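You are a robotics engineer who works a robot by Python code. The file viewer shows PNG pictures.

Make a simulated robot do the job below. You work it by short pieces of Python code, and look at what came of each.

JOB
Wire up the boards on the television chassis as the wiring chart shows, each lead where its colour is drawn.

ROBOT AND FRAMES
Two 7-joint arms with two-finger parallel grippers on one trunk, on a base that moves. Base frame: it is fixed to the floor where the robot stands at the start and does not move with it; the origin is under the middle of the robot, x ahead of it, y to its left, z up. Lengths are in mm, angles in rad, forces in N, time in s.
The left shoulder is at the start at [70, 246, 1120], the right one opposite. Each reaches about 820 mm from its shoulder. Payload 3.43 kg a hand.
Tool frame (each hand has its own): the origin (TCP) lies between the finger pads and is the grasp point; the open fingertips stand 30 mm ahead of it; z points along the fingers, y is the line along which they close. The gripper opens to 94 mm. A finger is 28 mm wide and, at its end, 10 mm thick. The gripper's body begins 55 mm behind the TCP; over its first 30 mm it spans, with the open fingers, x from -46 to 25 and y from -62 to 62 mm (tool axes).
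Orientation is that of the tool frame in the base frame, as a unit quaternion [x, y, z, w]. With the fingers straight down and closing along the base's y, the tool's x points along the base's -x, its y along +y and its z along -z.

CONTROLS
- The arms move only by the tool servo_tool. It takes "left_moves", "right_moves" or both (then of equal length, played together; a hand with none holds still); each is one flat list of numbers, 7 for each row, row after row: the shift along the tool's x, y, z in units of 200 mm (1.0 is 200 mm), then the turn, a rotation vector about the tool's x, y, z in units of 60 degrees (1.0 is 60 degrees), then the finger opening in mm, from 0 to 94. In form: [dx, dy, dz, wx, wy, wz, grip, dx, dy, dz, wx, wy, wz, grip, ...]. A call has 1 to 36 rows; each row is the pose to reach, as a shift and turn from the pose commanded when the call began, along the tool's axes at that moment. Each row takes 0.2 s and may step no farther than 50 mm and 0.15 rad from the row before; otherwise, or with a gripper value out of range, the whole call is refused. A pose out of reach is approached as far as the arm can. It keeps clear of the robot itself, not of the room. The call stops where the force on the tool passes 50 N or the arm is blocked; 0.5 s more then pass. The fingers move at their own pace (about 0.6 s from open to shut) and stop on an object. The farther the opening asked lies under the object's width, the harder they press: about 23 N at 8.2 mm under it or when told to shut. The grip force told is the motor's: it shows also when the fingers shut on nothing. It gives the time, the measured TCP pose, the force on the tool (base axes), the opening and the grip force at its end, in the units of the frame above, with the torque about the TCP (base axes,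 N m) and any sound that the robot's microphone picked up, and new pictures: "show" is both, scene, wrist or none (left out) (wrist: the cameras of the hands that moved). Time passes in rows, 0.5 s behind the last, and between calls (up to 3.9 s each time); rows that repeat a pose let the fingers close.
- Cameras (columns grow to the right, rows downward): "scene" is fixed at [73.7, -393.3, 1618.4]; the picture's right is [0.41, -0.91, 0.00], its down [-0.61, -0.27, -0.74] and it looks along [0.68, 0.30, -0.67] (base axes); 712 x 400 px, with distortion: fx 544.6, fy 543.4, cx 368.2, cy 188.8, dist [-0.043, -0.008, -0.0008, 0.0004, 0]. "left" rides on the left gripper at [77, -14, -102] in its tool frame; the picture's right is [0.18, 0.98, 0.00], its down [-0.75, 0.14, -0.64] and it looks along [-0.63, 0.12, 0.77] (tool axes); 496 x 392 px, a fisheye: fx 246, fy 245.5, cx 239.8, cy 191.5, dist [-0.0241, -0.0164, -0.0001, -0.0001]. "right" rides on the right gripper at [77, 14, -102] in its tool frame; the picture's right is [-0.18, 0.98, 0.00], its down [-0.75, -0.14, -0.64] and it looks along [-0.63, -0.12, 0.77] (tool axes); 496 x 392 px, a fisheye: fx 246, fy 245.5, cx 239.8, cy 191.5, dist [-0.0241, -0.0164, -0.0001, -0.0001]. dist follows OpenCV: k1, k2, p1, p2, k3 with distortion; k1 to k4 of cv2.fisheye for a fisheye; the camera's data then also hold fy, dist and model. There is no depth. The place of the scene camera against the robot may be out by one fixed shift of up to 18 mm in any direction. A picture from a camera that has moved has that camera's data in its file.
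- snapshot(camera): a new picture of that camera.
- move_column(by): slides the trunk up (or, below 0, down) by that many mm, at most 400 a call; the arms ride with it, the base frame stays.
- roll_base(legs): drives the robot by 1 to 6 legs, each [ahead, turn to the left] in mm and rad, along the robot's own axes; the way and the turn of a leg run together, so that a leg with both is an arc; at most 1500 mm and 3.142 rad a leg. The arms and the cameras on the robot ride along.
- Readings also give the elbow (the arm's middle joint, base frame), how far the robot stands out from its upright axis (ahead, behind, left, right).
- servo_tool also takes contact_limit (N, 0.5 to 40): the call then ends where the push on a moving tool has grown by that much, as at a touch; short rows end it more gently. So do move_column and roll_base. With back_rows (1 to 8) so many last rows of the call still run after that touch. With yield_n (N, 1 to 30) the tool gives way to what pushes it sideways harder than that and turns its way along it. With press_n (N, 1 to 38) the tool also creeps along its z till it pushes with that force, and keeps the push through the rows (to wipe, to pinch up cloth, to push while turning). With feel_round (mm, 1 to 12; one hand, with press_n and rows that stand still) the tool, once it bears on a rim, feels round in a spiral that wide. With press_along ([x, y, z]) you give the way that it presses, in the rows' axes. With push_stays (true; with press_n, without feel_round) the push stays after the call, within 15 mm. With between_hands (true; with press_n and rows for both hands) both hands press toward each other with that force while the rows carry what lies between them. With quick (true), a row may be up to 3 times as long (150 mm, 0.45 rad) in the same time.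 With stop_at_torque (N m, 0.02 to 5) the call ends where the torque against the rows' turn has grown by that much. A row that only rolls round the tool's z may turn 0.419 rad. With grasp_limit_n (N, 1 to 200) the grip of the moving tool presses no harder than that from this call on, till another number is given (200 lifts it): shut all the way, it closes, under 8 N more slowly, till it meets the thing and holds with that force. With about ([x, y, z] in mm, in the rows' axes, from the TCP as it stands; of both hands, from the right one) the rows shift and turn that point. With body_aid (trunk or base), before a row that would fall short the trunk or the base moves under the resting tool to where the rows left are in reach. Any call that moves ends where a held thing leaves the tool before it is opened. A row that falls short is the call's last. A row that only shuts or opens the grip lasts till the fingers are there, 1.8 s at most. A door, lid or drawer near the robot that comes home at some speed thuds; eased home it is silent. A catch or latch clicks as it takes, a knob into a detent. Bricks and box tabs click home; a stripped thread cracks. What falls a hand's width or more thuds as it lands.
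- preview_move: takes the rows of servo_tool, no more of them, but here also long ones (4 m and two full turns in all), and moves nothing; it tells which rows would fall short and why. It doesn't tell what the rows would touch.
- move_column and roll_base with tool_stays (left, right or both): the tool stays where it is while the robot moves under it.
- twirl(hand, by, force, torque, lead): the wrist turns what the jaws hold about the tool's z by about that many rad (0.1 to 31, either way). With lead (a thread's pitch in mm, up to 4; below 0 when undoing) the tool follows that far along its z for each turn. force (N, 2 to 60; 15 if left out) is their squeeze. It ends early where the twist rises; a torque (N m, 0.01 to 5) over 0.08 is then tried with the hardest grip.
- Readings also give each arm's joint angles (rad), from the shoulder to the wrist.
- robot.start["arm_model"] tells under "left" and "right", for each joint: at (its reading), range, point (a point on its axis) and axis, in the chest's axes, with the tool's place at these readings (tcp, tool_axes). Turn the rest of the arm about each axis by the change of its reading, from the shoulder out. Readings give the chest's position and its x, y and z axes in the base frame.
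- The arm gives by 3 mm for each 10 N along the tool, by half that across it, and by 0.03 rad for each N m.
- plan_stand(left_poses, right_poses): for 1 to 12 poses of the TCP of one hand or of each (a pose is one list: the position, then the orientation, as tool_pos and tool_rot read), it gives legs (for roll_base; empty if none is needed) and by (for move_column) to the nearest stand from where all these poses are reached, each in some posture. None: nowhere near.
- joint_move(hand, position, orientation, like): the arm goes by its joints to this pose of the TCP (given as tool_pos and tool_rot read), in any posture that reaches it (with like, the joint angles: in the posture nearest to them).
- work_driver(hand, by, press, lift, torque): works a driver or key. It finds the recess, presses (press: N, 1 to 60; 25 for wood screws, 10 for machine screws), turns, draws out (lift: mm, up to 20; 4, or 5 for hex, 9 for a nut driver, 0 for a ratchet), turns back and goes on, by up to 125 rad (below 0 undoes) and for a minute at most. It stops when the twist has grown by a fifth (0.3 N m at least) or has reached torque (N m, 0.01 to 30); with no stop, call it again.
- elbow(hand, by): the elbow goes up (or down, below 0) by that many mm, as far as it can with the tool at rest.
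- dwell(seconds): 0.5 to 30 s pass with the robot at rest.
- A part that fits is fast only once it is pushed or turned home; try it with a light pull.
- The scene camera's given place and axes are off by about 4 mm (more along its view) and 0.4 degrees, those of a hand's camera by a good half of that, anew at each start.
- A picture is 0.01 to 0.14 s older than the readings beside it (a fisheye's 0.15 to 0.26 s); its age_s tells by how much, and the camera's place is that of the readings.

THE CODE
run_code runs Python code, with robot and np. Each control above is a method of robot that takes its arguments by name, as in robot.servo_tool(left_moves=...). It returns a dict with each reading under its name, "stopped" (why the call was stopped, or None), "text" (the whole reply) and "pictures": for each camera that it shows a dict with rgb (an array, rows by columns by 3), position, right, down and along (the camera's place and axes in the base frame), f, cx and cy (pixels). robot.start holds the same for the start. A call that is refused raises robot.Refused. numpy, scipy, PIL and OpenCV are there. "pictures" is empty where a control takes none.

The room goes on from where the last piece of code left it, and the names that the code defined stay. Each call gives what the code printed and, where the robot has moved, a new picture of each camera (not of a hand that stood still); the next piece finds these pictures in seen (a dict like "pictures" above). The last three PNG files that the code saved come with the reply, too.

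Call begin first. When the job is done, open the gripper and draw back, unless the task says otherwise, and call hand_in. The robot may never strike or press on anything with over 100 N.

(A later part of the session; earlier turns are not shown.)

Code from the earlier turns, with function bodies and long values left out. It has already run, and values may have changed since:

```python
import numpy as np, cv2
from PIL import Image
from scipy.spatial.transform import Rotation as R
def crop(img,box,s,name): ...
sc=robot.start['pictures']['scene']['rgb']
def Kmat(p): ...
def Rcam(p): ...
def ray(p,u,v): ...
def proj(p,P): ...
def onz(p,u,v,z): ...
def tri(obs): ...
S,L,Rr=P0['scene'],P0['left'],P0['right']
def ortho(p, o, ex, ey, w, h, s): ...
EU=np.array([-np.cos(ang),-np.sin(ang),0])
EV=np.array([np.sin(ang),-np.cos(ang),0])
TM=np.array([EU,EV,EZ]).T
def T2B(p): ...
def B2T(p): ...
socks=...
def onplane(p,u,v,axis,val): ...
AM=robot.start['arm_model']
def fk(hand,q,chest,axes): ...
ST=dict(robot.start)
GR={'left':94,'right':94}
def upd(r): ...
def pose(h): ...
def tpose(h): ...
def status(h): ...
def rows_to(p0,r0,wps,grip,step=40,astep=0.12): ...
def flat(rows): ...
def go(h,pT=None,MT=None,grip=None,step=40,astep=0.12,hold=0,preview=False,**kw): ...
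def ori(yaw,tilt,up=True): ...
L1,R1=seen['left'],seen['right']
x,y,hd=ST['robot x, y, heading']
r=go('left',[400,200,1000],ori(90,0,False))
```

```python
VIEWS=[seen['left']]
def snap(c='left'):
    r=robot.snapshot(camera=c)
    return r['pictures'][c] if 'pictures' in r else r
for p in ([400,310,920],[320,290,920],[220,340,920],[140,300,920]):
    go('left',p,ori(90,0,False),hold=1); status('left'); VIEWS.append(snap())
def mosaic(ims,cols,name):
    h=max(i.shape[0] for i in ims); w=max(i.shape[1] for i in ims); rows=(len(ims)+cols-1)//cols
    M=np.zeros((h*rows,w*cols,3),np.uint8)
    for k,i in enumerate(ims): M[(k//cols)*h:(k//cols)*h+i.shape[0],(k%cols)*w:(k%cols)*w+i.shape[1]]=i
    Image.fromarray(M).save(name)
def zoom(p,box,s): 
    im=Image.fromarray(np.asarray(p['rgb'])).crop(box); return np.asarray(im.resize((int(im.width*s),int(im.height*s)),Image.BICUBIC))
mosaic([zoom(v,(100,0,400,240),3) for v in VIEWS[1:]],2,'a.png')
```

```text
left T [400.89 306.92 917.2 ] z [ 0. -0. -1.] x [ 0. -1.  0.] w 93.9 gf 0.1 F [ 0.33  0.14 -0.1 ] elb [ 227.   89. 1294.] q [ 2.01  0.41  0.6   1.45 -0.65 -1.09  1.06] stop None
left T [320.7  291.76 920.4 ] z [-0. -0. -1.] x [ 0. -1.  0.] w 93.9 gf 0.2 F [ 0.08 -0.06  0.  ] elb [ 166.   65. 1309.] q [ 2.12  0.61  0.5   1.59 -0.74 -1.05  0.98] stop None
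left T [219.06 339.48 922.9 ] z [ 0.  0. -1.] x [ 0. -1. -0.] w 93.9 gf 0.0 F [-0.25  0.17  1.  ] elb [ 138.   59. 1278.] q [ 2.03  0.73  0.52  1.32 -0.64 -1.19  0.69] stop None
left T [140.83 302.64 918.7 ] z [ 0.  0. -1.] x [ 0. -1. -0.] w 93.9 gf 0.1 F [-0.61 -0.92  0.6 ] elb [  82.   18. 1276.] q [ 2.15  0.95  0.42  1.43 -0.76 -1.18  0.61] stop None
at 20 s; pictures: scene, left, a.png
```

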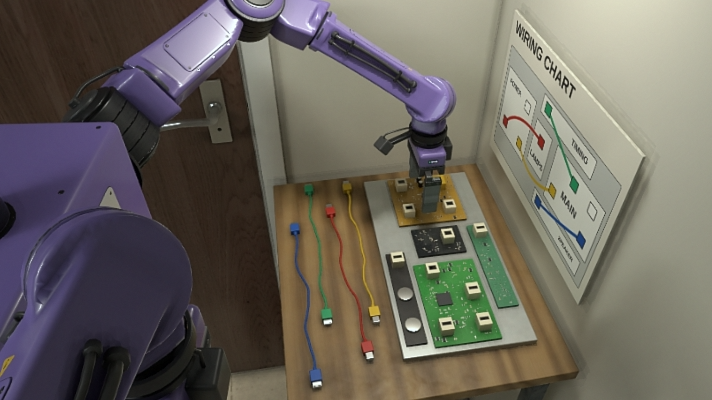

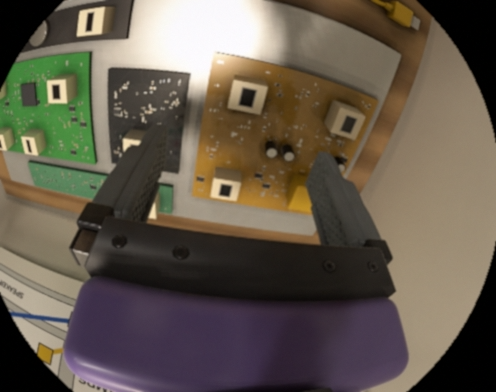

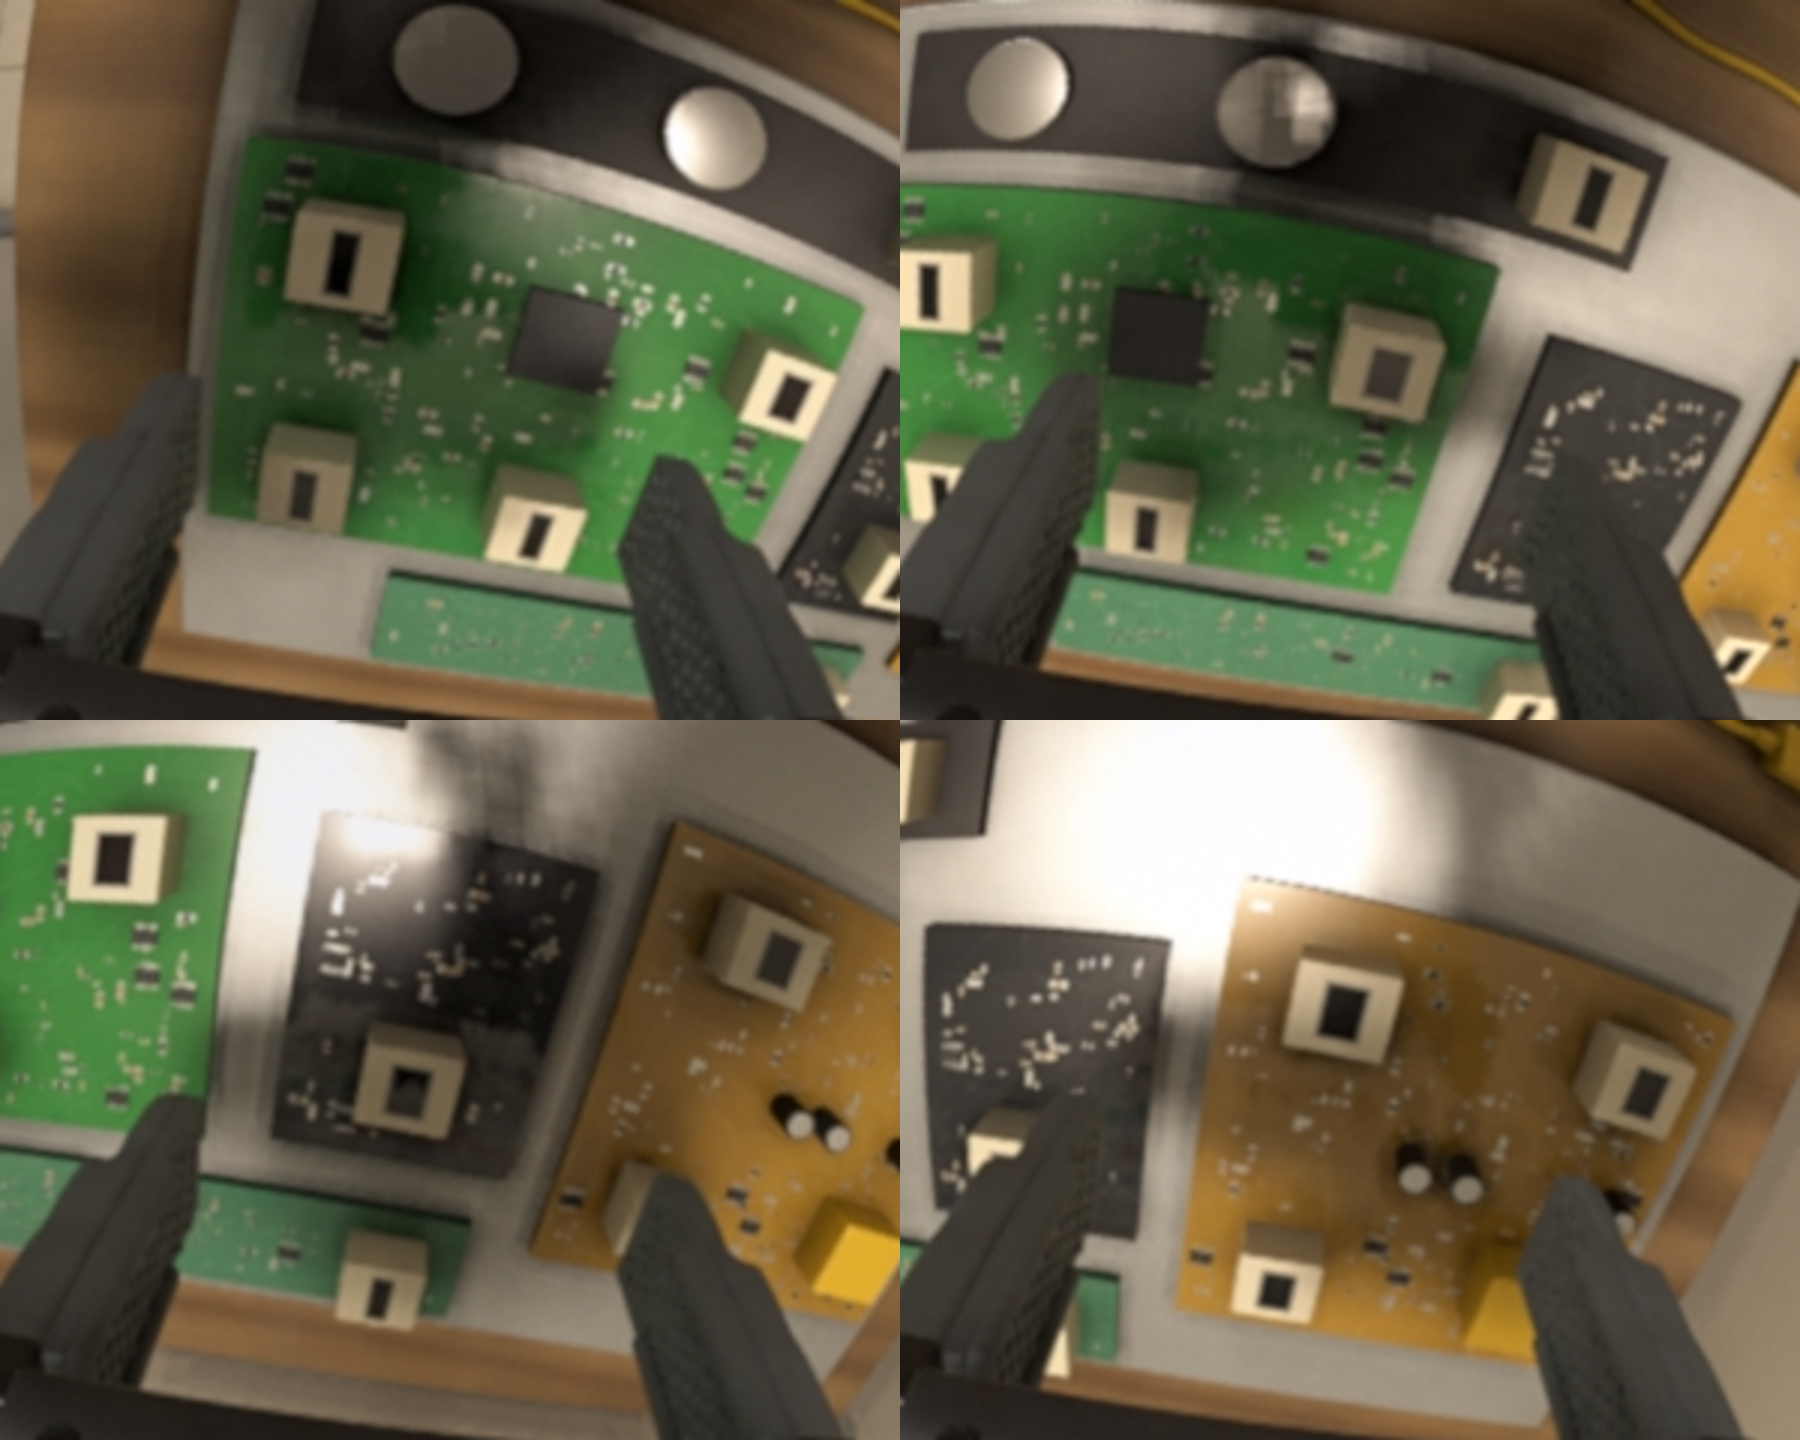

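```python
CMD={h:pose(h) for h in('left','right')}
def go(h,pT=None,MT=None,grip=None,step=40,astep=0.12,hold=0,preview=False,via=(),**kw):
    p0,r0=CMD[h]
    p1=p0 if pT is None else T2B(pT); r1=r0 if MT is None else R.from_matrix(TM@MT)
    if grip is None: grip=GR[h]
    wps=[(T2B(a),R.from_matrix(TM@b)) for a,b in via]+[(p1,r1)]
    rows=rows_to(p0,r0,wps,grip,step,astep); rows+= [rows[-1]]*hold
    if preview: return robot.preview_move(**{h+'_moves':flat(rows)})
    GR[h]=grip
    r=upd(robot.servo_tool(**{h+'_moves':flat(rows)},**kw))
    pm,rm=pose(h)
    if r['stopped'] or np.linalg.norm(pm-p1)>5 or (rm*r1.inv()).magnitude()>0.04 or 'press_n' in kw:
        CMD[h]=(pm,rm); print('  resync',r['stopped'],(pm-p1)@TM,round((rm*r1.inv()).magnitude(),3))
    else:
        F=np.linalg.norm(ST[h+'_wrist_force']); a=0.3 if F<2 and np.linalg.norm(p1-p0)>8 else 0
        CMD[h]=(p1+a*(pm-p1),R.from_rotvec(a*(rm*r1.inv()).as_rotvec())*r1)
    return r
def cpose(h): return B2T(CMD[h][0]),TM.T@CMD[h][1].as_matrix()
for p in ([260,240,930],[380,170,900],[440,120,900],[400,70,900]):
    go('left',p,ori(90,0,False),hold=1); status('left'); VIEWS.append(snap())
mosaic([zoom(v,(100,0,400,240),3) for v in VIEWS[-4:]],2,'a.png')
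```

```text
left T [260.19 240.91 928.3 ] z [-0.01  0.   -1.  ] x [ 0. -1. -0.] w 93.9 gf 0.1 F [-0.31  0.44 -0.2 ] elb [ 106.   19. 1314.] q [ 2.31  0.84  0.36  1.84 -0.91 -1.06  1.01] stop None
left T [378.5  166.92 898.1 ] z [-0.01  0.   -1.  ] x [ 0. -1. -0.] w 93.9 gf 0.0 F [-0.25 -0.56  0.  ] elb [ 177.   58. 1333.] q [ 2.23  0.55  0.45  2.06 -1.06 -0.84  1.42] stop None
left T [438.44 117.78 900.7 ] z [-0.01  0.   -1.  ] x [ 0. -1. -0.] w 93.9 gf 0.2 F [ 0.08  0.31 -0.1 ] elb [ 234.   64. 1354.] q [ 2.24  0.36  0.53  2.15 -1.09 -0.77  1.66] stop None
left T [399.21  68.67 900.5 ] z [-0. -0. -1.] x [ 0. -1.  0.] w 93.9 gf 0.1 F [-0.03  0.5  -0.7 ] elb [ 212.   48. 1367.] q [ 2.35  0.41  0.41  2.37 -1.28 -0.67  1.77] stop None
at 25 s; pictures: scene, left, a.png
```

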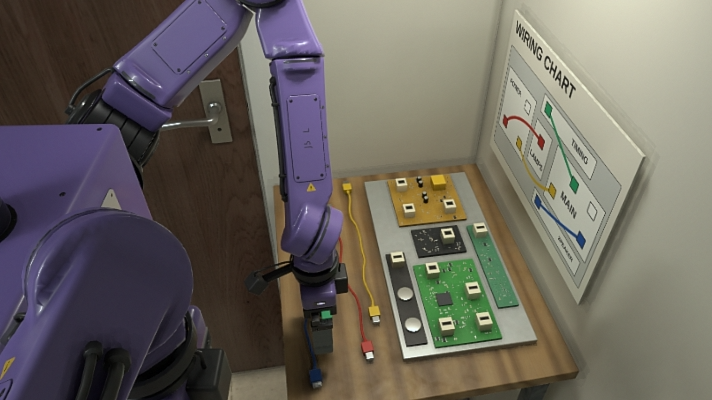

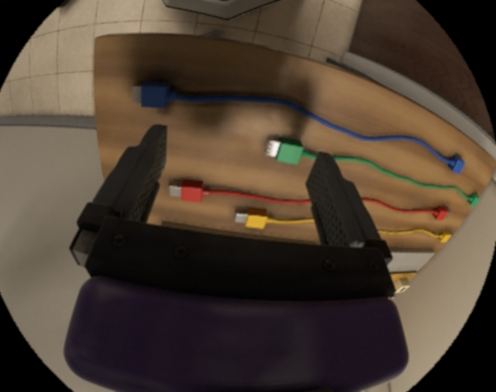

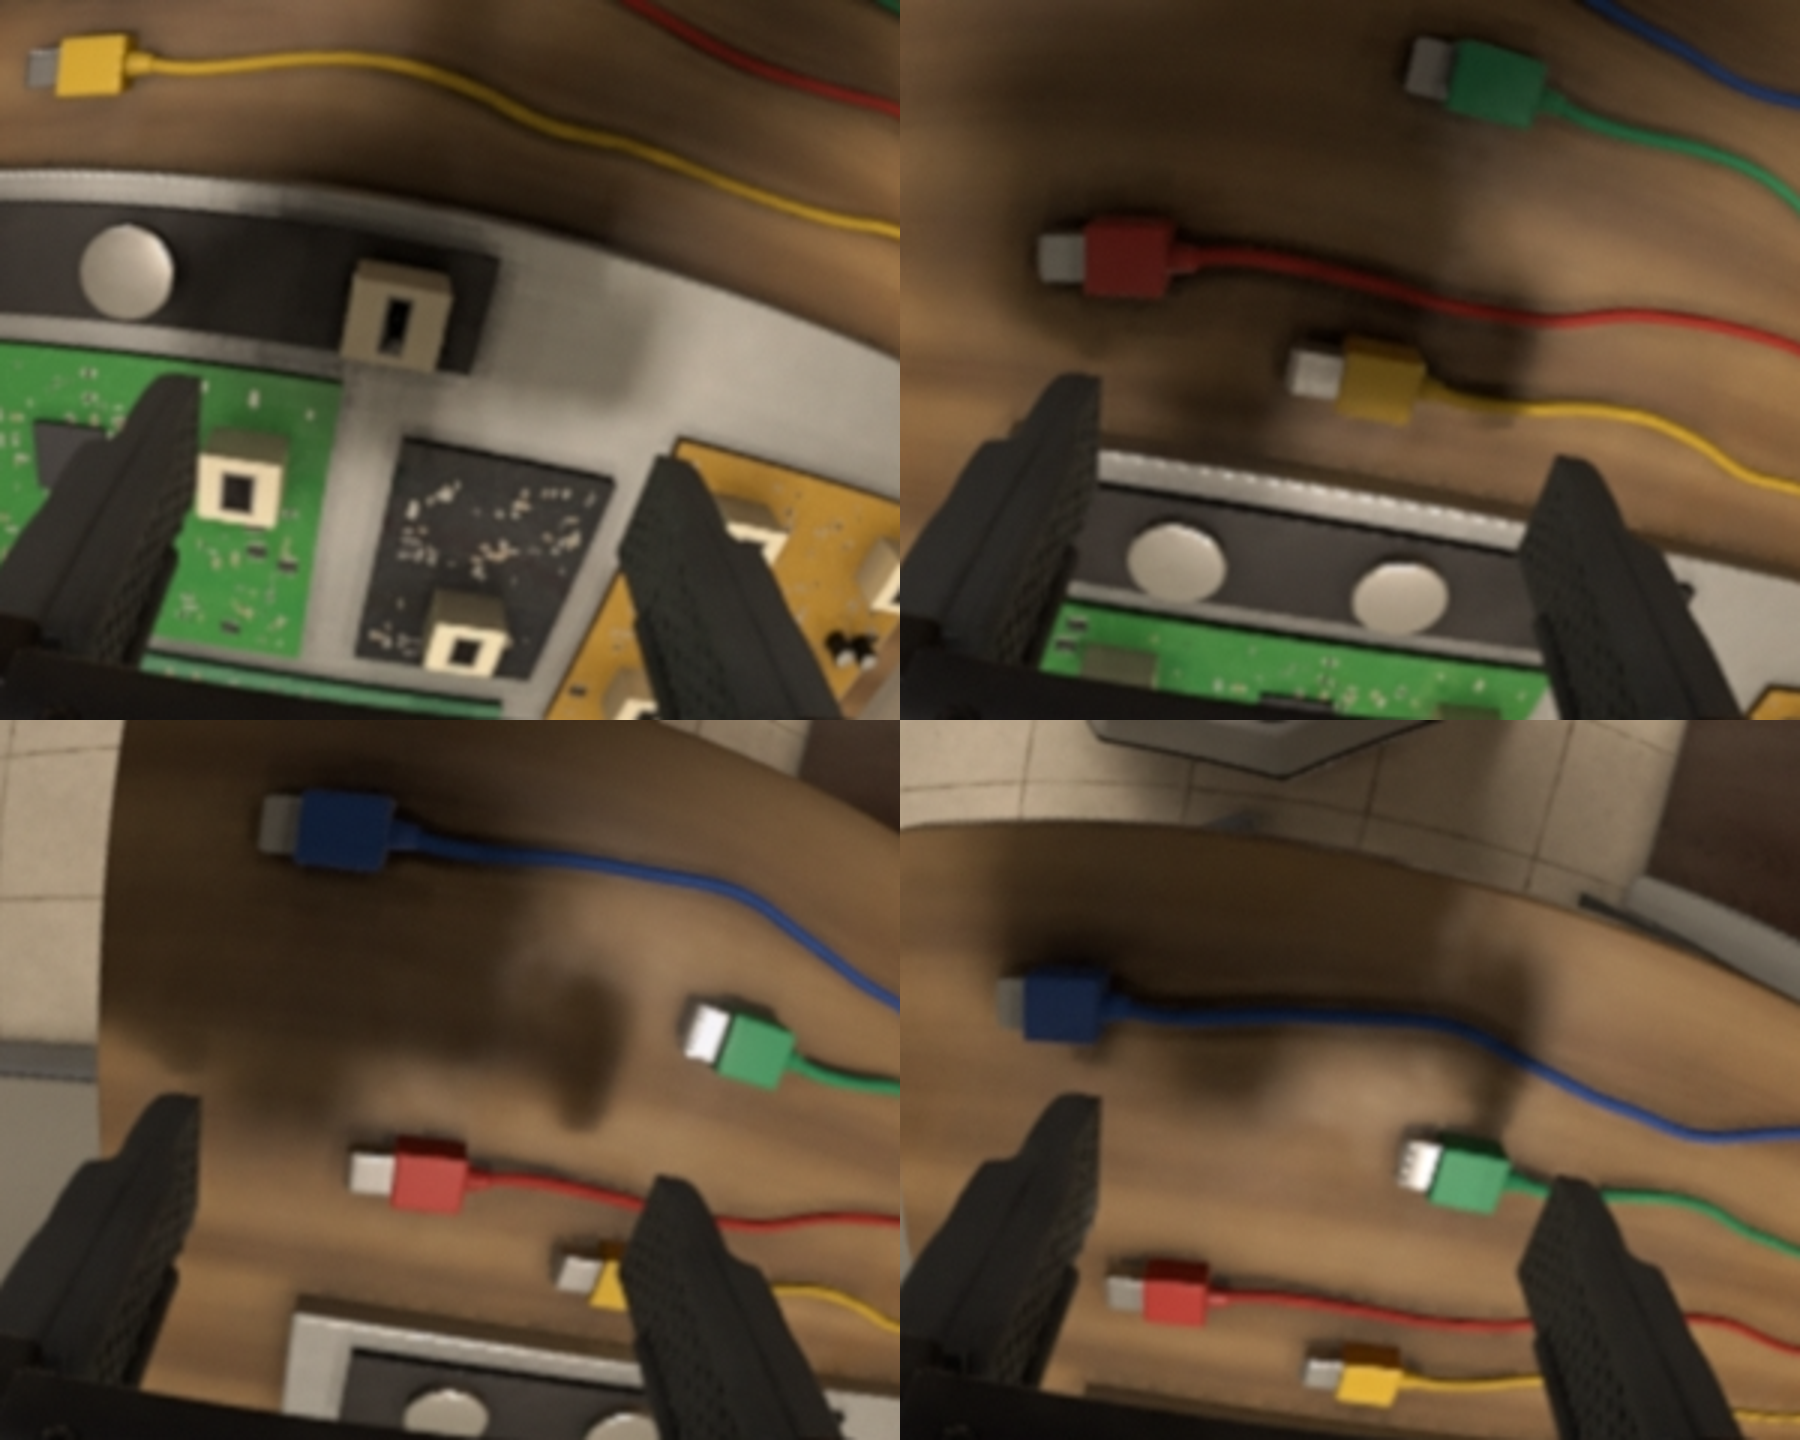

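```python
def px(x,y,x0=100,y0=0,s=3): return (x/s+x0-.5,y/s+y0-.5)
V=VIEWS
def t_(*obs):
    X,e=tri([(p,*uv) for p,uv in obs]); return B2T(X),e
print('bluR',t_((V[1],px(343,263)),(V[2],px(30,291))))
print('yelR',t_((V[1],px(793,399)),(V[2],px(490,376)),(V[3],px(115,139)),(V[5],px(238,493))))
print('grnR',t_((V[1],px(538,537)),(V[2],px(248,528))))
print('bluL',t_((V[2],px(695,198)),(V[5],px(396,326))))
print('yelL',t_((V[3],px(779,240)),(V[4],px(443,293))))
print('redR',t_((V[3],px(409,372)),(V[5],px(465,653))))
print('red plug top',t_((V[6],px(227,262)),(V[7],px(428,460)),(V[8],px(274,581))))
print('blue plug top',t_((V[7],px(342,111)),(V[8],px(162,292))))
print('green plug top',t_((V[6],px(595,84)),(V[7],px(755,332)),(V[8],px(567,463))))
print('chassis corner top',t_((V[7],px(293,592)),(V[0],(186,84))))
print('table corner',t_((V[8],(96,37)),(L1,(122,49))))
def orthoT(p,u0,v1,w,h,z,s): return ortho(p,T2B([u0,v1,z]),EU,-EV,w,h,s)
```

```text
bluR (array([425.1 , 277.37, 855.91]), [0.4, 0.4])
yelR (array([304.04, 285.57, 855.26]), [0.8, 1.1, 1.4, 0.9])
grnR (array([361.41, 342.77, 857.74]), [0.2, 0.2])
bluL (array([267.96, 228.57, 853.72]), [0.1, 0.1])
yelL (array([140.14, 278.44, 852.69]), [0.4, 0.4])
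redR (array([224.49, 337.48, 855.79]), [1.2, 1.2])
red plug top (array([430.77, 144.5 , 828.42]), [0.8, 0.5, 0.8])
blue plug top (array([467.5 ,  54.47, 830.38]), [0.2, 0.2])
green plug top (array([355.32,  84.99, 831.77]), [0.3, 0.4, 0.2])
chassis corner top (array([463.61, 202.93, 823.92]), [0.5, 0.5])
table corner (array([529.03,   5.14, 810.53]), [3.1, 3.1])
at 25 s; pictures: none, as the robot has not moved
```

```python
def vline(*obs):
    A=[];b=[]
    for p,(u,v) in obs:
        o,d=ray(p,u,v); o=B2T(o); d=d@TM; n=np.array([-d[1],d[0]]); n/=np.linalg.norm(n); A.append(n); b.append(n@o[:2])
    return np.linalg.lstsq(np.array(A),np.array(b),rcond=None)[0]
crop(V[0]['rgb'],(300,50,496,392),3,'a.png')
crop(V[4]['rgb'],(0,200,496,392),3,'b.png')
crop(sc,(200,0,540,220),4,'c.png')
```

```text
at 25 s; pictures: a.png, b.png, c.png
```

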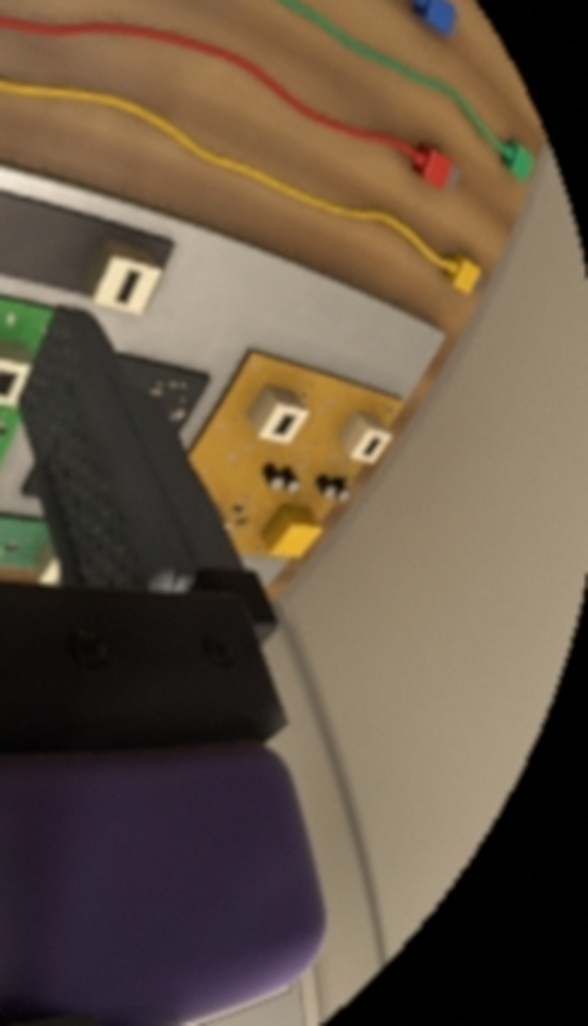

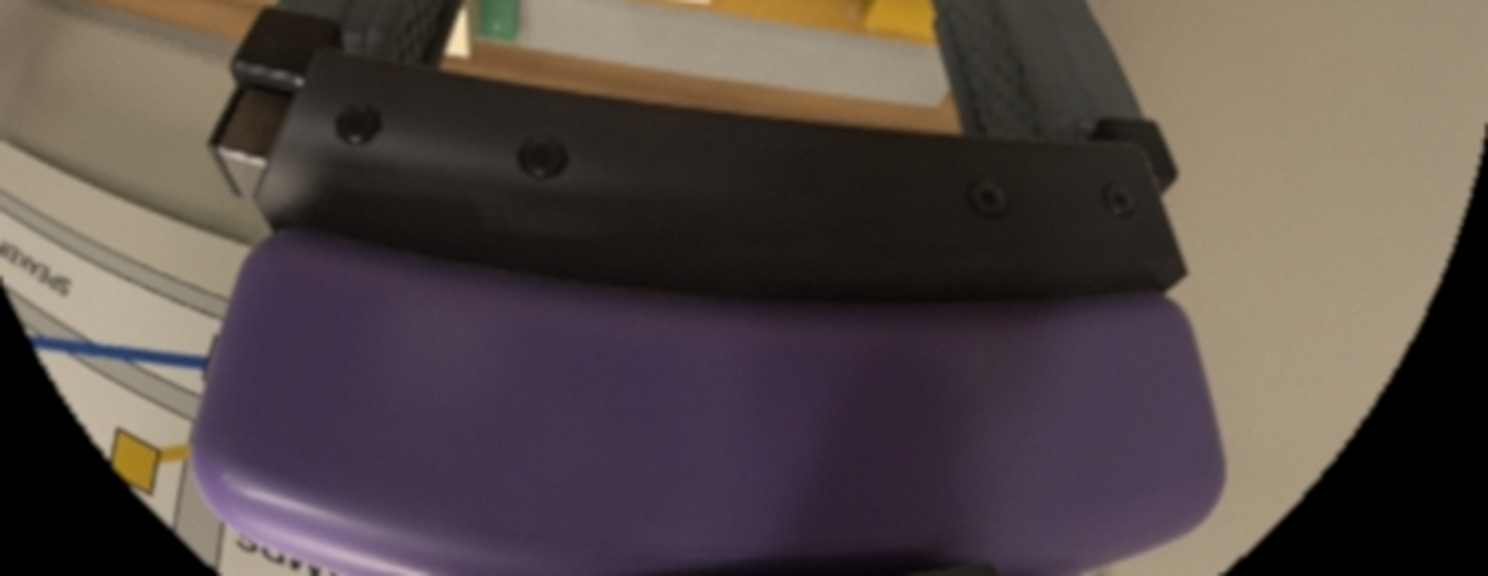

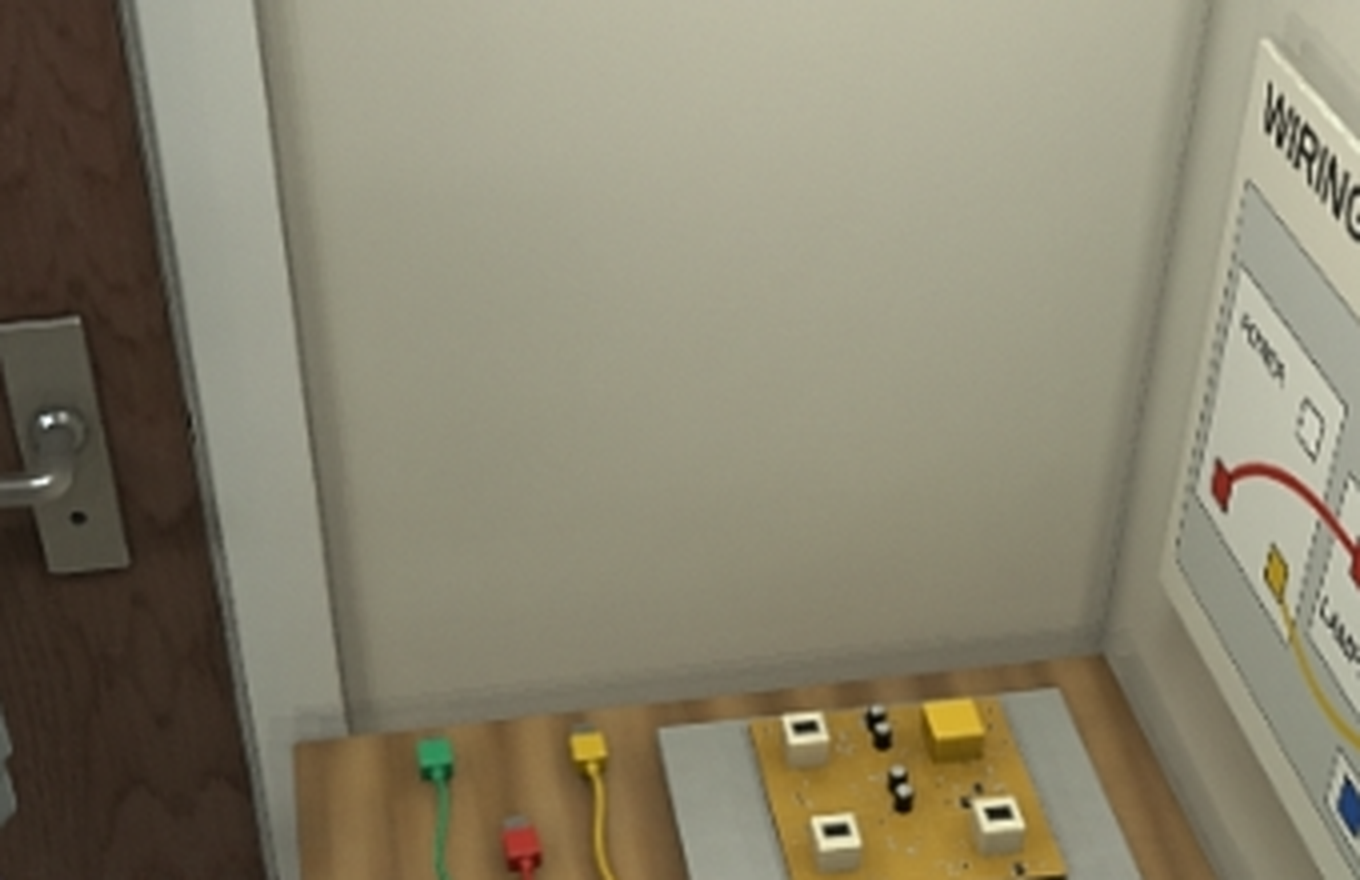

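```python
SOFF=np.zeros(3)
SK=dict(bluR=(425.1,277.4,855.5),yelR=(304,285.6,855.5),grnR=(361.4,342.8,855.5),bluL=(268,228.6,855.5),yelL=(140.1,278.4,855.5),redR=(224.5,337.5,855.5))
for k,p in SK.items(): print(k,np.array(p)-B2T(onz(S,*socks[k],855.5)))
S2=dict(S); S2['position']=S['position']+TM@np.array([-1,11,0])
print('corner',vline((S2,(487,85)),(V[0],(415,305))))
print('chart',t_((S2,(552,190.5)),(V[4],(44.5,353))))
print('table',[B2T(onz(S2,u,v,816)) for u,v in [(274,186),(476,164),(578,371)]])
from scipy.optimize import least_squares
def ik(h,pT,MT,q0,chest=None,axes=None,elbow_dir=None):
    chest=np.array(ST['chest position']) if chest is None else chest; axes=ST['chest axes'] if axes is None else axes
    p=T2B(pT); M=TM@MT; rg=np.array(AM[h]['range'])
    def f(q):
        t,Rt,pts,ax=fk(h,q,chest,axes)
        e=[*(t-p),*(200*R.from_matrix(Rt@M.T).as_rotvec()),*(0.5*(q-q0))]
        if elbow_dir is not None:
            d=pts[5]-pts[1]; d/=np.linalg.norm(d); w=pts[3]-pts[1]; w-=d*(w@d); n=np.cross(d,TM@elbow_dir); e.append(0.05*w@n/np.linalg.norm(n))
        return e
    s=least_squares(f,np.clip(q0,rg[:,0]+.03,rg[:,1]-.03),bounds=(rg[:,0]+.02,rg[:,1]-.02))
    t,Rt,pts,ax=fk(h,s.x,chest,axes)
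    return s.x,np.linalg.norm(s.fun[:6]),B2T(pts)
q0=np.array(ST['left_joint angles'])
rng=np.random.default_rng(0)
def iks(h,pT,MT,n=12,**kw):
    out=[]
    for i in range(n):
        q=np.array(ST[h+'_joint angles']); q[4:]=rng.uniform(-2.8,2.8,3)
        q,e,pts=ik(h,pT,MT,q,elbow_dir=np.array([-.15,0,1]),**kw)
        if e<3 and not any(np.abs(q-o[0])[4:].max()<.5 for o in out): out.append((q,pts))
    return out
tests={'pickR B60 up':([410,140,845],ori(0,60)),'pickR B45 up':([410,140,845],ori(0,45)),'pickR B45 low':([410,140,845],ori(0,45,False)),'ins redL A30 low':([70,280,880],ori(180,30,False)),'ins redL A45 up':([70,280,880],ori(180,45)),
'pickL A60 up':([120,120,845],ori(180,60)),'ins redR B30 low':([215,337,880],ori(0,30,False)),'ins bluR A30 low':([435,277,880],ori(180,30,False)),'ins grnL B30 low':([215,403,880],ori(0,30,False)),'ins grnL A30 low':([235,403,880],ori(180,30,False))}
for k,(p,M) in tests.items():
    print(k)
    for q,pts in iks('left',p,M,8): print('   ',q,'elb',pts[3].round(),'wr',pts[5].round())
```

```text
bluR [1.5  9.11 0.  ]
yelR [-1.2  10.51  0.  ]
grnR [1.13 8.61 0.  ]
bluL [-1.85 10.52  0.  ]
yelL [-5.18 10.66  0.  ]
redR [-1.44 11.87  0.  ]
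corner [-47.31 485.28]
chart (array([ 310.21,  472.46, 1022.55]), [0.5, 0.5])
table [array([-12.16,  10.3 , 816.  ]), array([-11.84, 475.1 , 816.  ]), array([522.31, 475.92, 816.  ])]
pickR B60 up
    [ 1.89  0.81  0.27  1.9  -2.55  0.71 -2.98] elb [ 114.   52. 1236.] wr [245. 141. 940.]
    [ 1.95  0.42 -0.01  1.9  -2.15  1.07  2.93] elb [ 208.   92. 1270.] wr [245. 140. 940.]
    [ 1.95  0.42 -0.    1.9   1.56 -1.06  0.36] elb [ 207.   91. 1270.] wr [245. 140. 940.]
    [ 1.45  1.18  0.9   1.9   2.84  0.56 -2.25] elb [  50.  -14. 1165.] wr [245. 140. 940.]
pickR B45 up
    [ 2.08  0.32 -0.01  2.01  1.53 -0.75  0.32] elb [ 233.   85. 1308.] wr [276. 140. 979.]
    [ 2.08  0.16 -0.09  2.01 -1.91  0.92  2.98] elb [ 276.   89. 1311.] wr [275. 139. 979.]
    [ 2.07  0.56  0.12  2.   -2.25  0.52 -2.98] elb [ 171.   71. 1291.] wr [276. 141. 979.]
pickR B45 low
    [ 2.08  0.32 -0.01  2.01 -2.    0.76 -0.07] elb [ 234.   85. 1308.] wr [276. 140. 979.]
    [ 2.08  0.32 -0.01  2.01  1.53 -0.75 -2.82] elb [ 233.   85. 1308.] wr [276. 140. 979.]
ins redL A30 low
    [ 2.12  0.47 -0.1   1.49  1.8   0.86 -1.19] elb [ 189.   72. 1307.] wr [ 165.  280. 1045.]
    [ 2.12  0.46 -0.11  1.49 -0.88 -0.85  2.39] elb [ 191.   73. 1308.] wr [ 165.  280. 1045.]
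ins redL A45 up
    [ 2.03  0.42 -0.02  1.48  1.45  1.09  2.16] elb [ 207.   86. 1288.] wr [ 204.  280. 1014.]
    [ 2.02  0.4  -0.04  1.48 -1.09 -1.07 -0.4 ] elb [ 211.   87. 1289.] wr [ 204.  280. 1014.]
    [ 1.62 -0.37 -0.96  1.48 -2.84  0.63  1.26] elb [ 408.   85. 1196.] wr [ 204.  280. 1014.]
pickL A60 up
    [ 1.94  0.31  0.04  1.97 -1.31 -1.42  0.43] elb [ 238.   98. 1272.] wr [285. 120. 940.]
    [1.94 0.32 0.04 1.97 1.02 1.42 2.76] elb [ 237.   98. 1272.] wr [285. 120. 940.]
ins redR B30 low
    [ 1.93  0.52 -0.02  1.1   0.73 -1.18 -1.84] elb [ 179.   84. 1258.] wr [ 120.  337. 1045.]
    [1.9  0.7  0.27 1.1  2.84 1.14 0.85] elb [ 140.   68. 1244.] wr [ 120.  337. 1045.]
    [ 0.73  0.14 -2.55  1.1  -1.86 -2.61 -0.8 ] elb [ 260.   35. 1003.] wr [ 120.  337. 1045.]
    [ 1.91  0.4  -0.19  1.1  -2.84  1.25  0.52] elb [ 206.   94. 1259.] wr [ 120.  337. 1045.]
ins bluR A30 low
    [ 1.96 -0.23  0.24  1.26  2.1   1.27 -1.  ] elb [ 398.   77. 1280.] wr [ 530.  277. 1045.]
    [ 1.97 -0.23  0.23  1.26 -0.33 -1.27  2.84] elb [ 399.   76. 1280.] wr [ 530.  277. 1045.]
ins grnL B30 low
    [ 1.49  0.48  0.37  0.34  0.64 -1.59 -1.49] elb [ 200.   94. 1149.] wr [ 120.  403. 1045.]
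    [1.49 0.48 0.36 0.34 2.84 1.59 0.71] elb [ 200.   94. 1149.] wr [ 120.  403. 1045.]
    [ 1.49  0.37 -0.24  0.34 -2.84  1.65  0.6 ] elb [ 214.   98. 1149.] wr [ 120.  403. 1045.]
    [ 1.16  0.28 -2.35  0.34 -2.6  -2.02 -1.28] elb [ 224.   90. 1109.] wr [ 120.  403. 1045.]
ins grnL A30 low
    [ 1.7   0.12  0.1   0.73 -0.35 -1.32  2.36] elb [ 298.  111. 1208.] wr [ 330.  403. 1045.]
    [ 1.7   0.14  0.15  0.73  1.99  1.34 -1.51] elb [ 294.  111. 1207.] wr [ 330.  403. 1045.]
    [ 1.49 -0.28 -1.1   0.73 -2.84  1.31 -1.95] elb [ 382.   93. 1161.] wr [ 330.  404. 1045.]
at 25 s; pictures: none, as the robot has not moved
```

```python
crop(V[0]['rgb'],(60,110,200,270),6,'a.png'); crop(V[7]['rgb'],(280,130,420,270),6,'b.png')
ims=[]
for v,(u0,v0) in [(V[6],(430.8,144.5)),(V[7],(430.8,144.5)),(V[7],(467.5,54.5)),(V[6],(355,85)),(V[6],(366,168)),(V[5],(366,168))]:
    im=orthoT(v,u0-35,v0+25,70,50,829.5,8).copy()
    for k in range(0,71,5): cv2.line(im,(k*8,0),(k*8,8 if k%10 else 16),(255,255,255),1)
    for k in range(0,51,5): cv2.line(im,(0,k*8),(8 if k%10 else 16,k*8),(255,255,255),1)
    ims.append((255*(im/255.)**0.6).astype(np.uint8))
mosaic(ims,3,'c.png')
```

```text
at 25 s; pictures: a.png, b.png, c.png
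```

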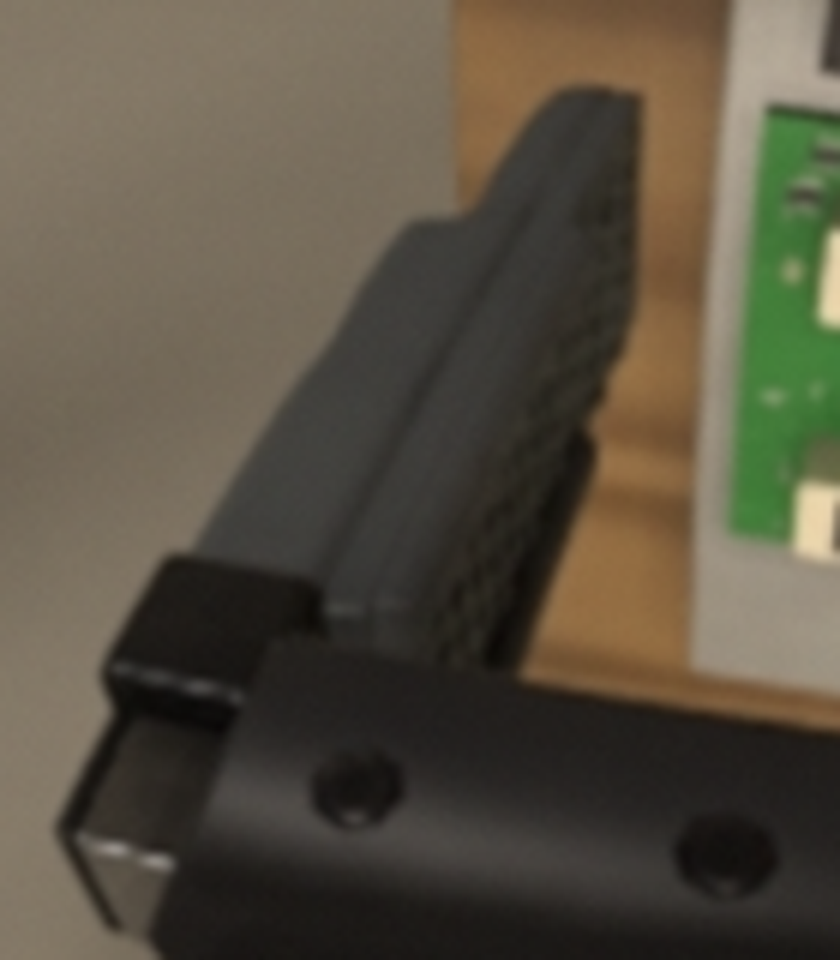

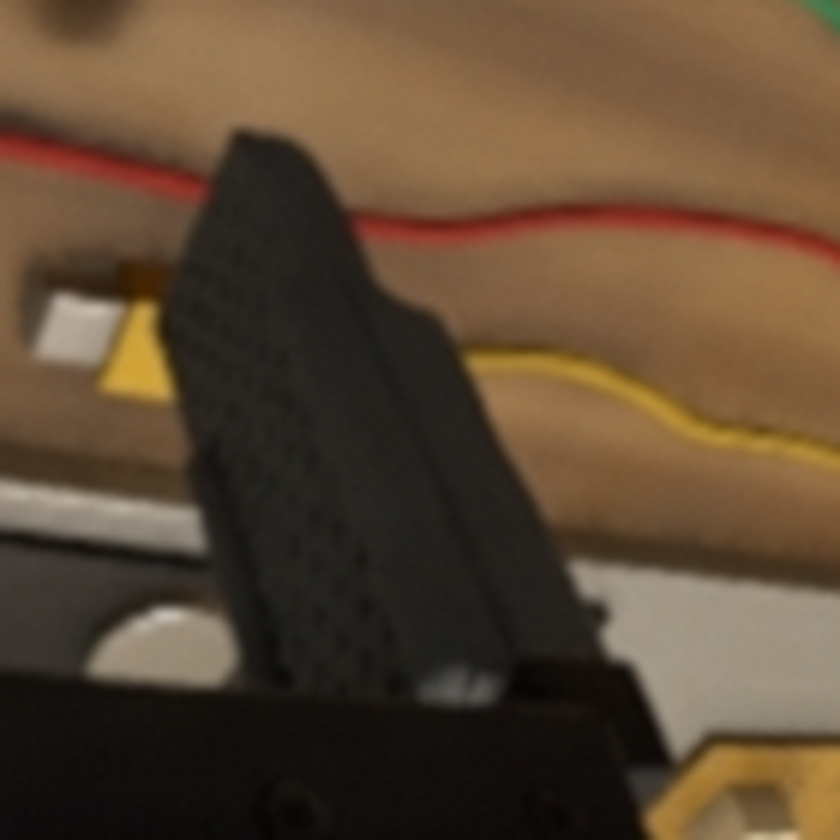

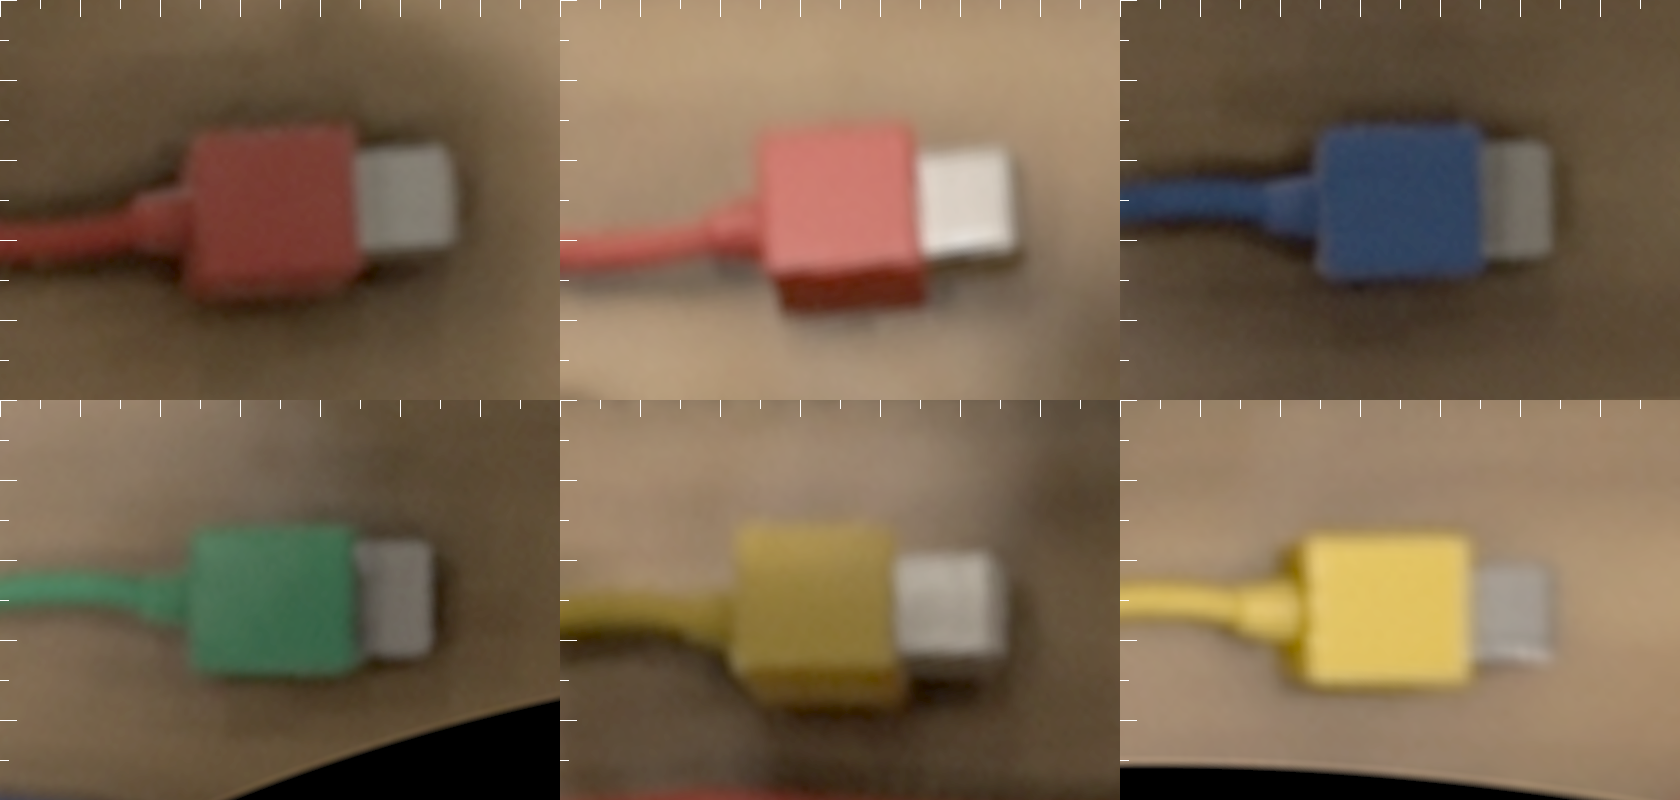

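```python
p,r_=pose('left'); c=seen['left']; 
CAMP=r_.inv().apply(c['position']-p); CAMR=r_.inv().as_matrix()@Rcam(c); print(CAMP,CAMR)
CT=dict(c); CT['position']=CAMP; CT['right'],CT['down'],CT['along']=CAMR.T
def ony(u,v,y,cam=None):
    o,d=ray(cam or CT,u,v); return o+d*(y-o[1])/d[1]
for n,(u,v,y) in dict(lt=(166.2,125.3,-47),lf=(165.5,162,-47),rt=(319,151.2,47),rf=(306.2,181.2,47),rb=(328,246,47),rnb=(348,245,47)).items(): print(n,ony(u,v,y))
print(proj(CT,[[10,-47,30],[-10,-47,30],[10,47,30],[-10,47,30],[14,-47,30],[-14,-47,30],[14,47,30],[-14,47,30]]))
```

```text
[  76.7   -14.35 -102.06] [[ 0.18 -0.75 -0.63]
 [ 0.98  0.14  0.12]
 [-0.   -0.64  0.77]]
lt [ 11.13 -47.    29.86]
lf [-16.14 -47.    30.38]
rt [13.41 47.   24.4 ]
rf [-10.77  47.    24.84]
rb [ -9.32  47.   -30.62]
rnb [  5.79  47.   -41.92]
[[166.19 126.85]
 [165.45 154.5 ]
 [314.96 151.16]
 [305.02 175.7 ]
 [166.45 120.93]
 [165.39 159.62]
 [317.03 145.91]
 [303.12 180.27]]
at 25 s; pictures: none, as the robot has not moved
```

```python
def onx(u,v,x):
    o,d=ray(CT,u,v); return o+d*(x-o[0])/d[0]
print([onx(u,v,20) for u,v in [(104,217),(381,247),(86,270),(394,290),(66,355),(408,355)]])
def sim(h,wps,q=None,start=None,verbose=True):
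    q=np.array(ST[h+'_joint angles']) if q is None else q
    pa,Ma=cpose(h) if start is None else start
    chest=np.array(ST['chest position']); axes=ST['chest axes']; rg=np.array(AM[h]['range']); log=[]
    for pb,Mb in wps:
        pb=np.array(pb,float); dv=R.from_matrix(Ma.T@Mb).as_rotvec()
        n=max(1,int(np.ceil(np.linalg.norm(pb-pa)/20)),int(np.ceil(np.linalg.norm(dv)/.06)))
        for i in range(1,n+1):
            p=T2B(pa+(pb-pa)*i/n); M=TM@Ma@R.from_rotvec(dv*i/n).as_matrix()
            for it in range(4):
                t,Rt,pts,ax=fk(h,q,chest,axes)
                J=np.vstack([np.cross(ax,t-pts).T,200*ax.T]); e=np.r_[p-t,200*R.from_matrix(M@Rt.T).as_rotvec()]
                q=q+J.T@np.linalg.solve(J@J.T+25*np.eye(6),e)
            P=B2T(pts); cam=B2T(t+Rt@CAMP)
            log.append((min((q-rg[:,0]).min(),(rg[:,1]-q).min()),P[3,0],P[5,0],cam[0],abs(q[5]),np.linalg.norm(e)))
        if verbose: print('  sim',pb,'q',q,'elb',P[3].round(),'wr',P[5].round(),'cam',cam.round())
        pa,Ma=pb,Mb
    lg=np.array(log); print('  min lim %.2f elb_u %.0f wr_u %.0f cam_u %.0f q6 %.2f err %.1f'%(*lg[:,:5].min(0),lg[:,5].max()))
    return q
go('left',[360,200,980],ori(90,0,False)); status('left')
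r=upd(robot.elbow(hand='left',by=15)); status('left')
sim('left',[([330,280,950],ori(0,0,True)),([325,286,925],ori(180,30,False))])
r=go('left',[325,286,925],ori(180,30,False),preview=True); print(r)
```

```text
[array([ 20.  , -47.09, -55.04]), array([ 20.  ,  50.83, -54.19]), array([ 20.  , -45.43, -74.81]), array([ 20.  ,  49.1 , -73.49]), array([  20.  ,  -44.06, -100.01]), array([ 20.  ,  47.46, -98.49])]
left T [360.66 201.75 979.  ] z [-0. -0. -1.] x [-0.01 -1.    0.  ] w 93.9 gf 0.0 F [0.3  0.28 0.2 ] elb [ 152.   23. 1363.] q [ 2.41  0.64  0.47  2.   -0.78 -1.08  1.24] stop None
left T [361.05 201.61 979.  ] z [-0. -0. -1.] x [-0.01 -1.    0.  ] w 93.9 gf 0.1 F [-0.03 -0.58  0.1 ] elb [ 167.   20. 1372.] q [ 2.45  0.58  0.41  2.   -0.73 -1.01  1.18] stop None
  sim [330. 280. 950.] q [ 2.33  0.29  0.16  1.67 -0.26 -0.85  2.22] elb [ 243.   53. 1372.] wr [ 330.  280. 1140.] cam [ 407.  294. 1052.]
  sim [325. 286. 925.] q [ 2.17 -0.16  0.03  1.51 -0.28 -1.05  2.55] elb [ 371.   65. 1337.] wr [ 420.  286. 1090.] cam [442. 300. 975.]
  min lim 0.24 elb_u 168 wr_u 330 cam_u 378 q6 0.85 err 0.0
{'stopped': None, 'text': 'every row is in reach', 'every row is in reach': '', 'pictures': {}}
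at 28 s; pictures: scene, left
```

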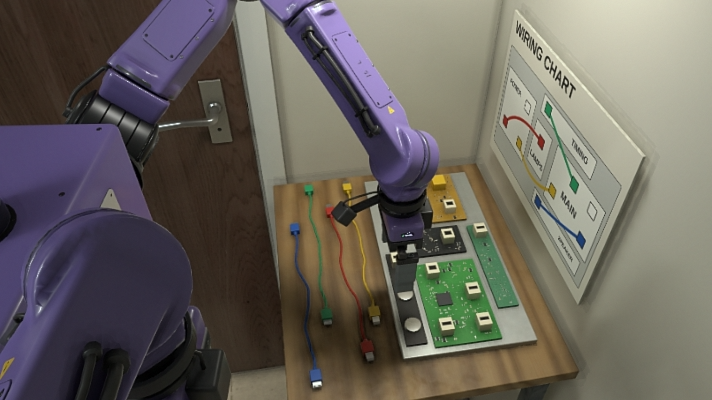

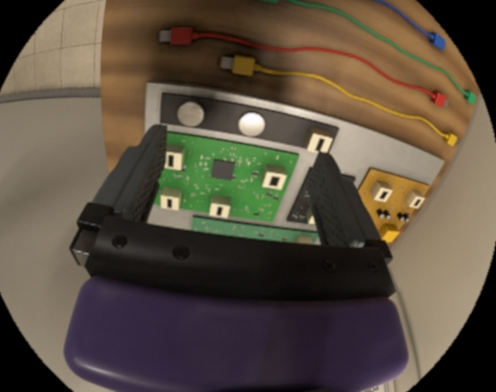

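```python
for p,M in [([330,290,930],ori(0,0,True)),([385,343,920],ori(180,15,False)),([445,290,910],ori(180,30,False)),([325,286,905],ori(180,30,False)),([245,350,910],ori(180,30,False)),([160,290,910],ori(180,30,False)),([110,285,915],ori(180,25,False))]:
    go('left',p,M,hold=1); status('left'); VIEWS.append(snap())
    if B2T(ST['left_elbow'])[0]<120: print('elbow!'); break
mosaic([zoom(v,(100,0,400,240),2) for v in VIEWS[9:]],3,'a.png')
```

```text
left T [330.97 291.32 929.5 ] z [ 0. -0. -1.] x [ 1. -0.  0.] w 93.9 gf 0.1 F [ 0.22 -0.03  0.7 ] elb [ 247.   70. 1353.] q [ 2.26  0.27  0.16  1.6  -0.23 -0.83  2.17] stop None
left T [385.91 342.62 920.  ] z [-0.26  0.   -0.97] x [ 0.97 -0.01 -0.26] w 93.9 gf 0.1 F [ 0.78 -0.27  1.3 ] elb [ 343.   89. 1306.] q [ 2.04 -0.05  0.15  1.2  -0.15 -1.12  2.42] stop None
left T [444.43 290.81 909.8 ] z [-0.5   0.   -0.87] x [ 0.87 -0.   -0.5 ] w 93.9 gf 0.0 F [ 0.36  0.72 -0.4 ] elb [ 418.   64. 1293.] q [ 2.02 -0.32  0.15  1.22 -0.15 -1.3   2.74] stop None
left T [325.46 286.45 904.4 ] z [-0.5   0.   -0.86] x [ 0.86  0.   -0.5 ] w 93.9 gf 0.0 F [-0.47  0.55 -0.3 ] elb [ 370.   72. 1323.] q [ 2.12 -0.16  0.03  1.49 -0.31 -1.03  2.58] stop None
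left T [243.05 349.99 909.7 ] z [-0.5   0.   -0.87] x [ 0.87  0.   -0.5 ] w 93.9 gf 0.1 F [ 1.17 -0.05 -0.8 ] elb [ 318.   99. 1291.] q [ 1.99  0.03 -0.04  1.22 -0.33 -1.1   2.4 ] stop None
left T [160.15 290.34 909.1 ] z [-0.5   0.   -0.86] x [ 0.86  0.   -0.5 ] w 93.9 gf 0.1 F [ 0.08 -0.42 -0.8 ] elb [ 283.   81. 1335.] q [ 2.16  0.12 -0.17  1.56 -0.52 -0.83  2.34] stop None
left T [110.57 287.18 914.8 ] z [-0.42  0.   -0.91] x [ 0.91 -0.   -0.42] w 93.9 gf 0.0 F [0.03 0.22 0.4 ] elb [ 232.   72. 1342.] q [ 2.21  0.3  -0.19  1.56 -0.56 -0.79  2.19] stop None
at 39 s; pictures: scene, left, a.png
```

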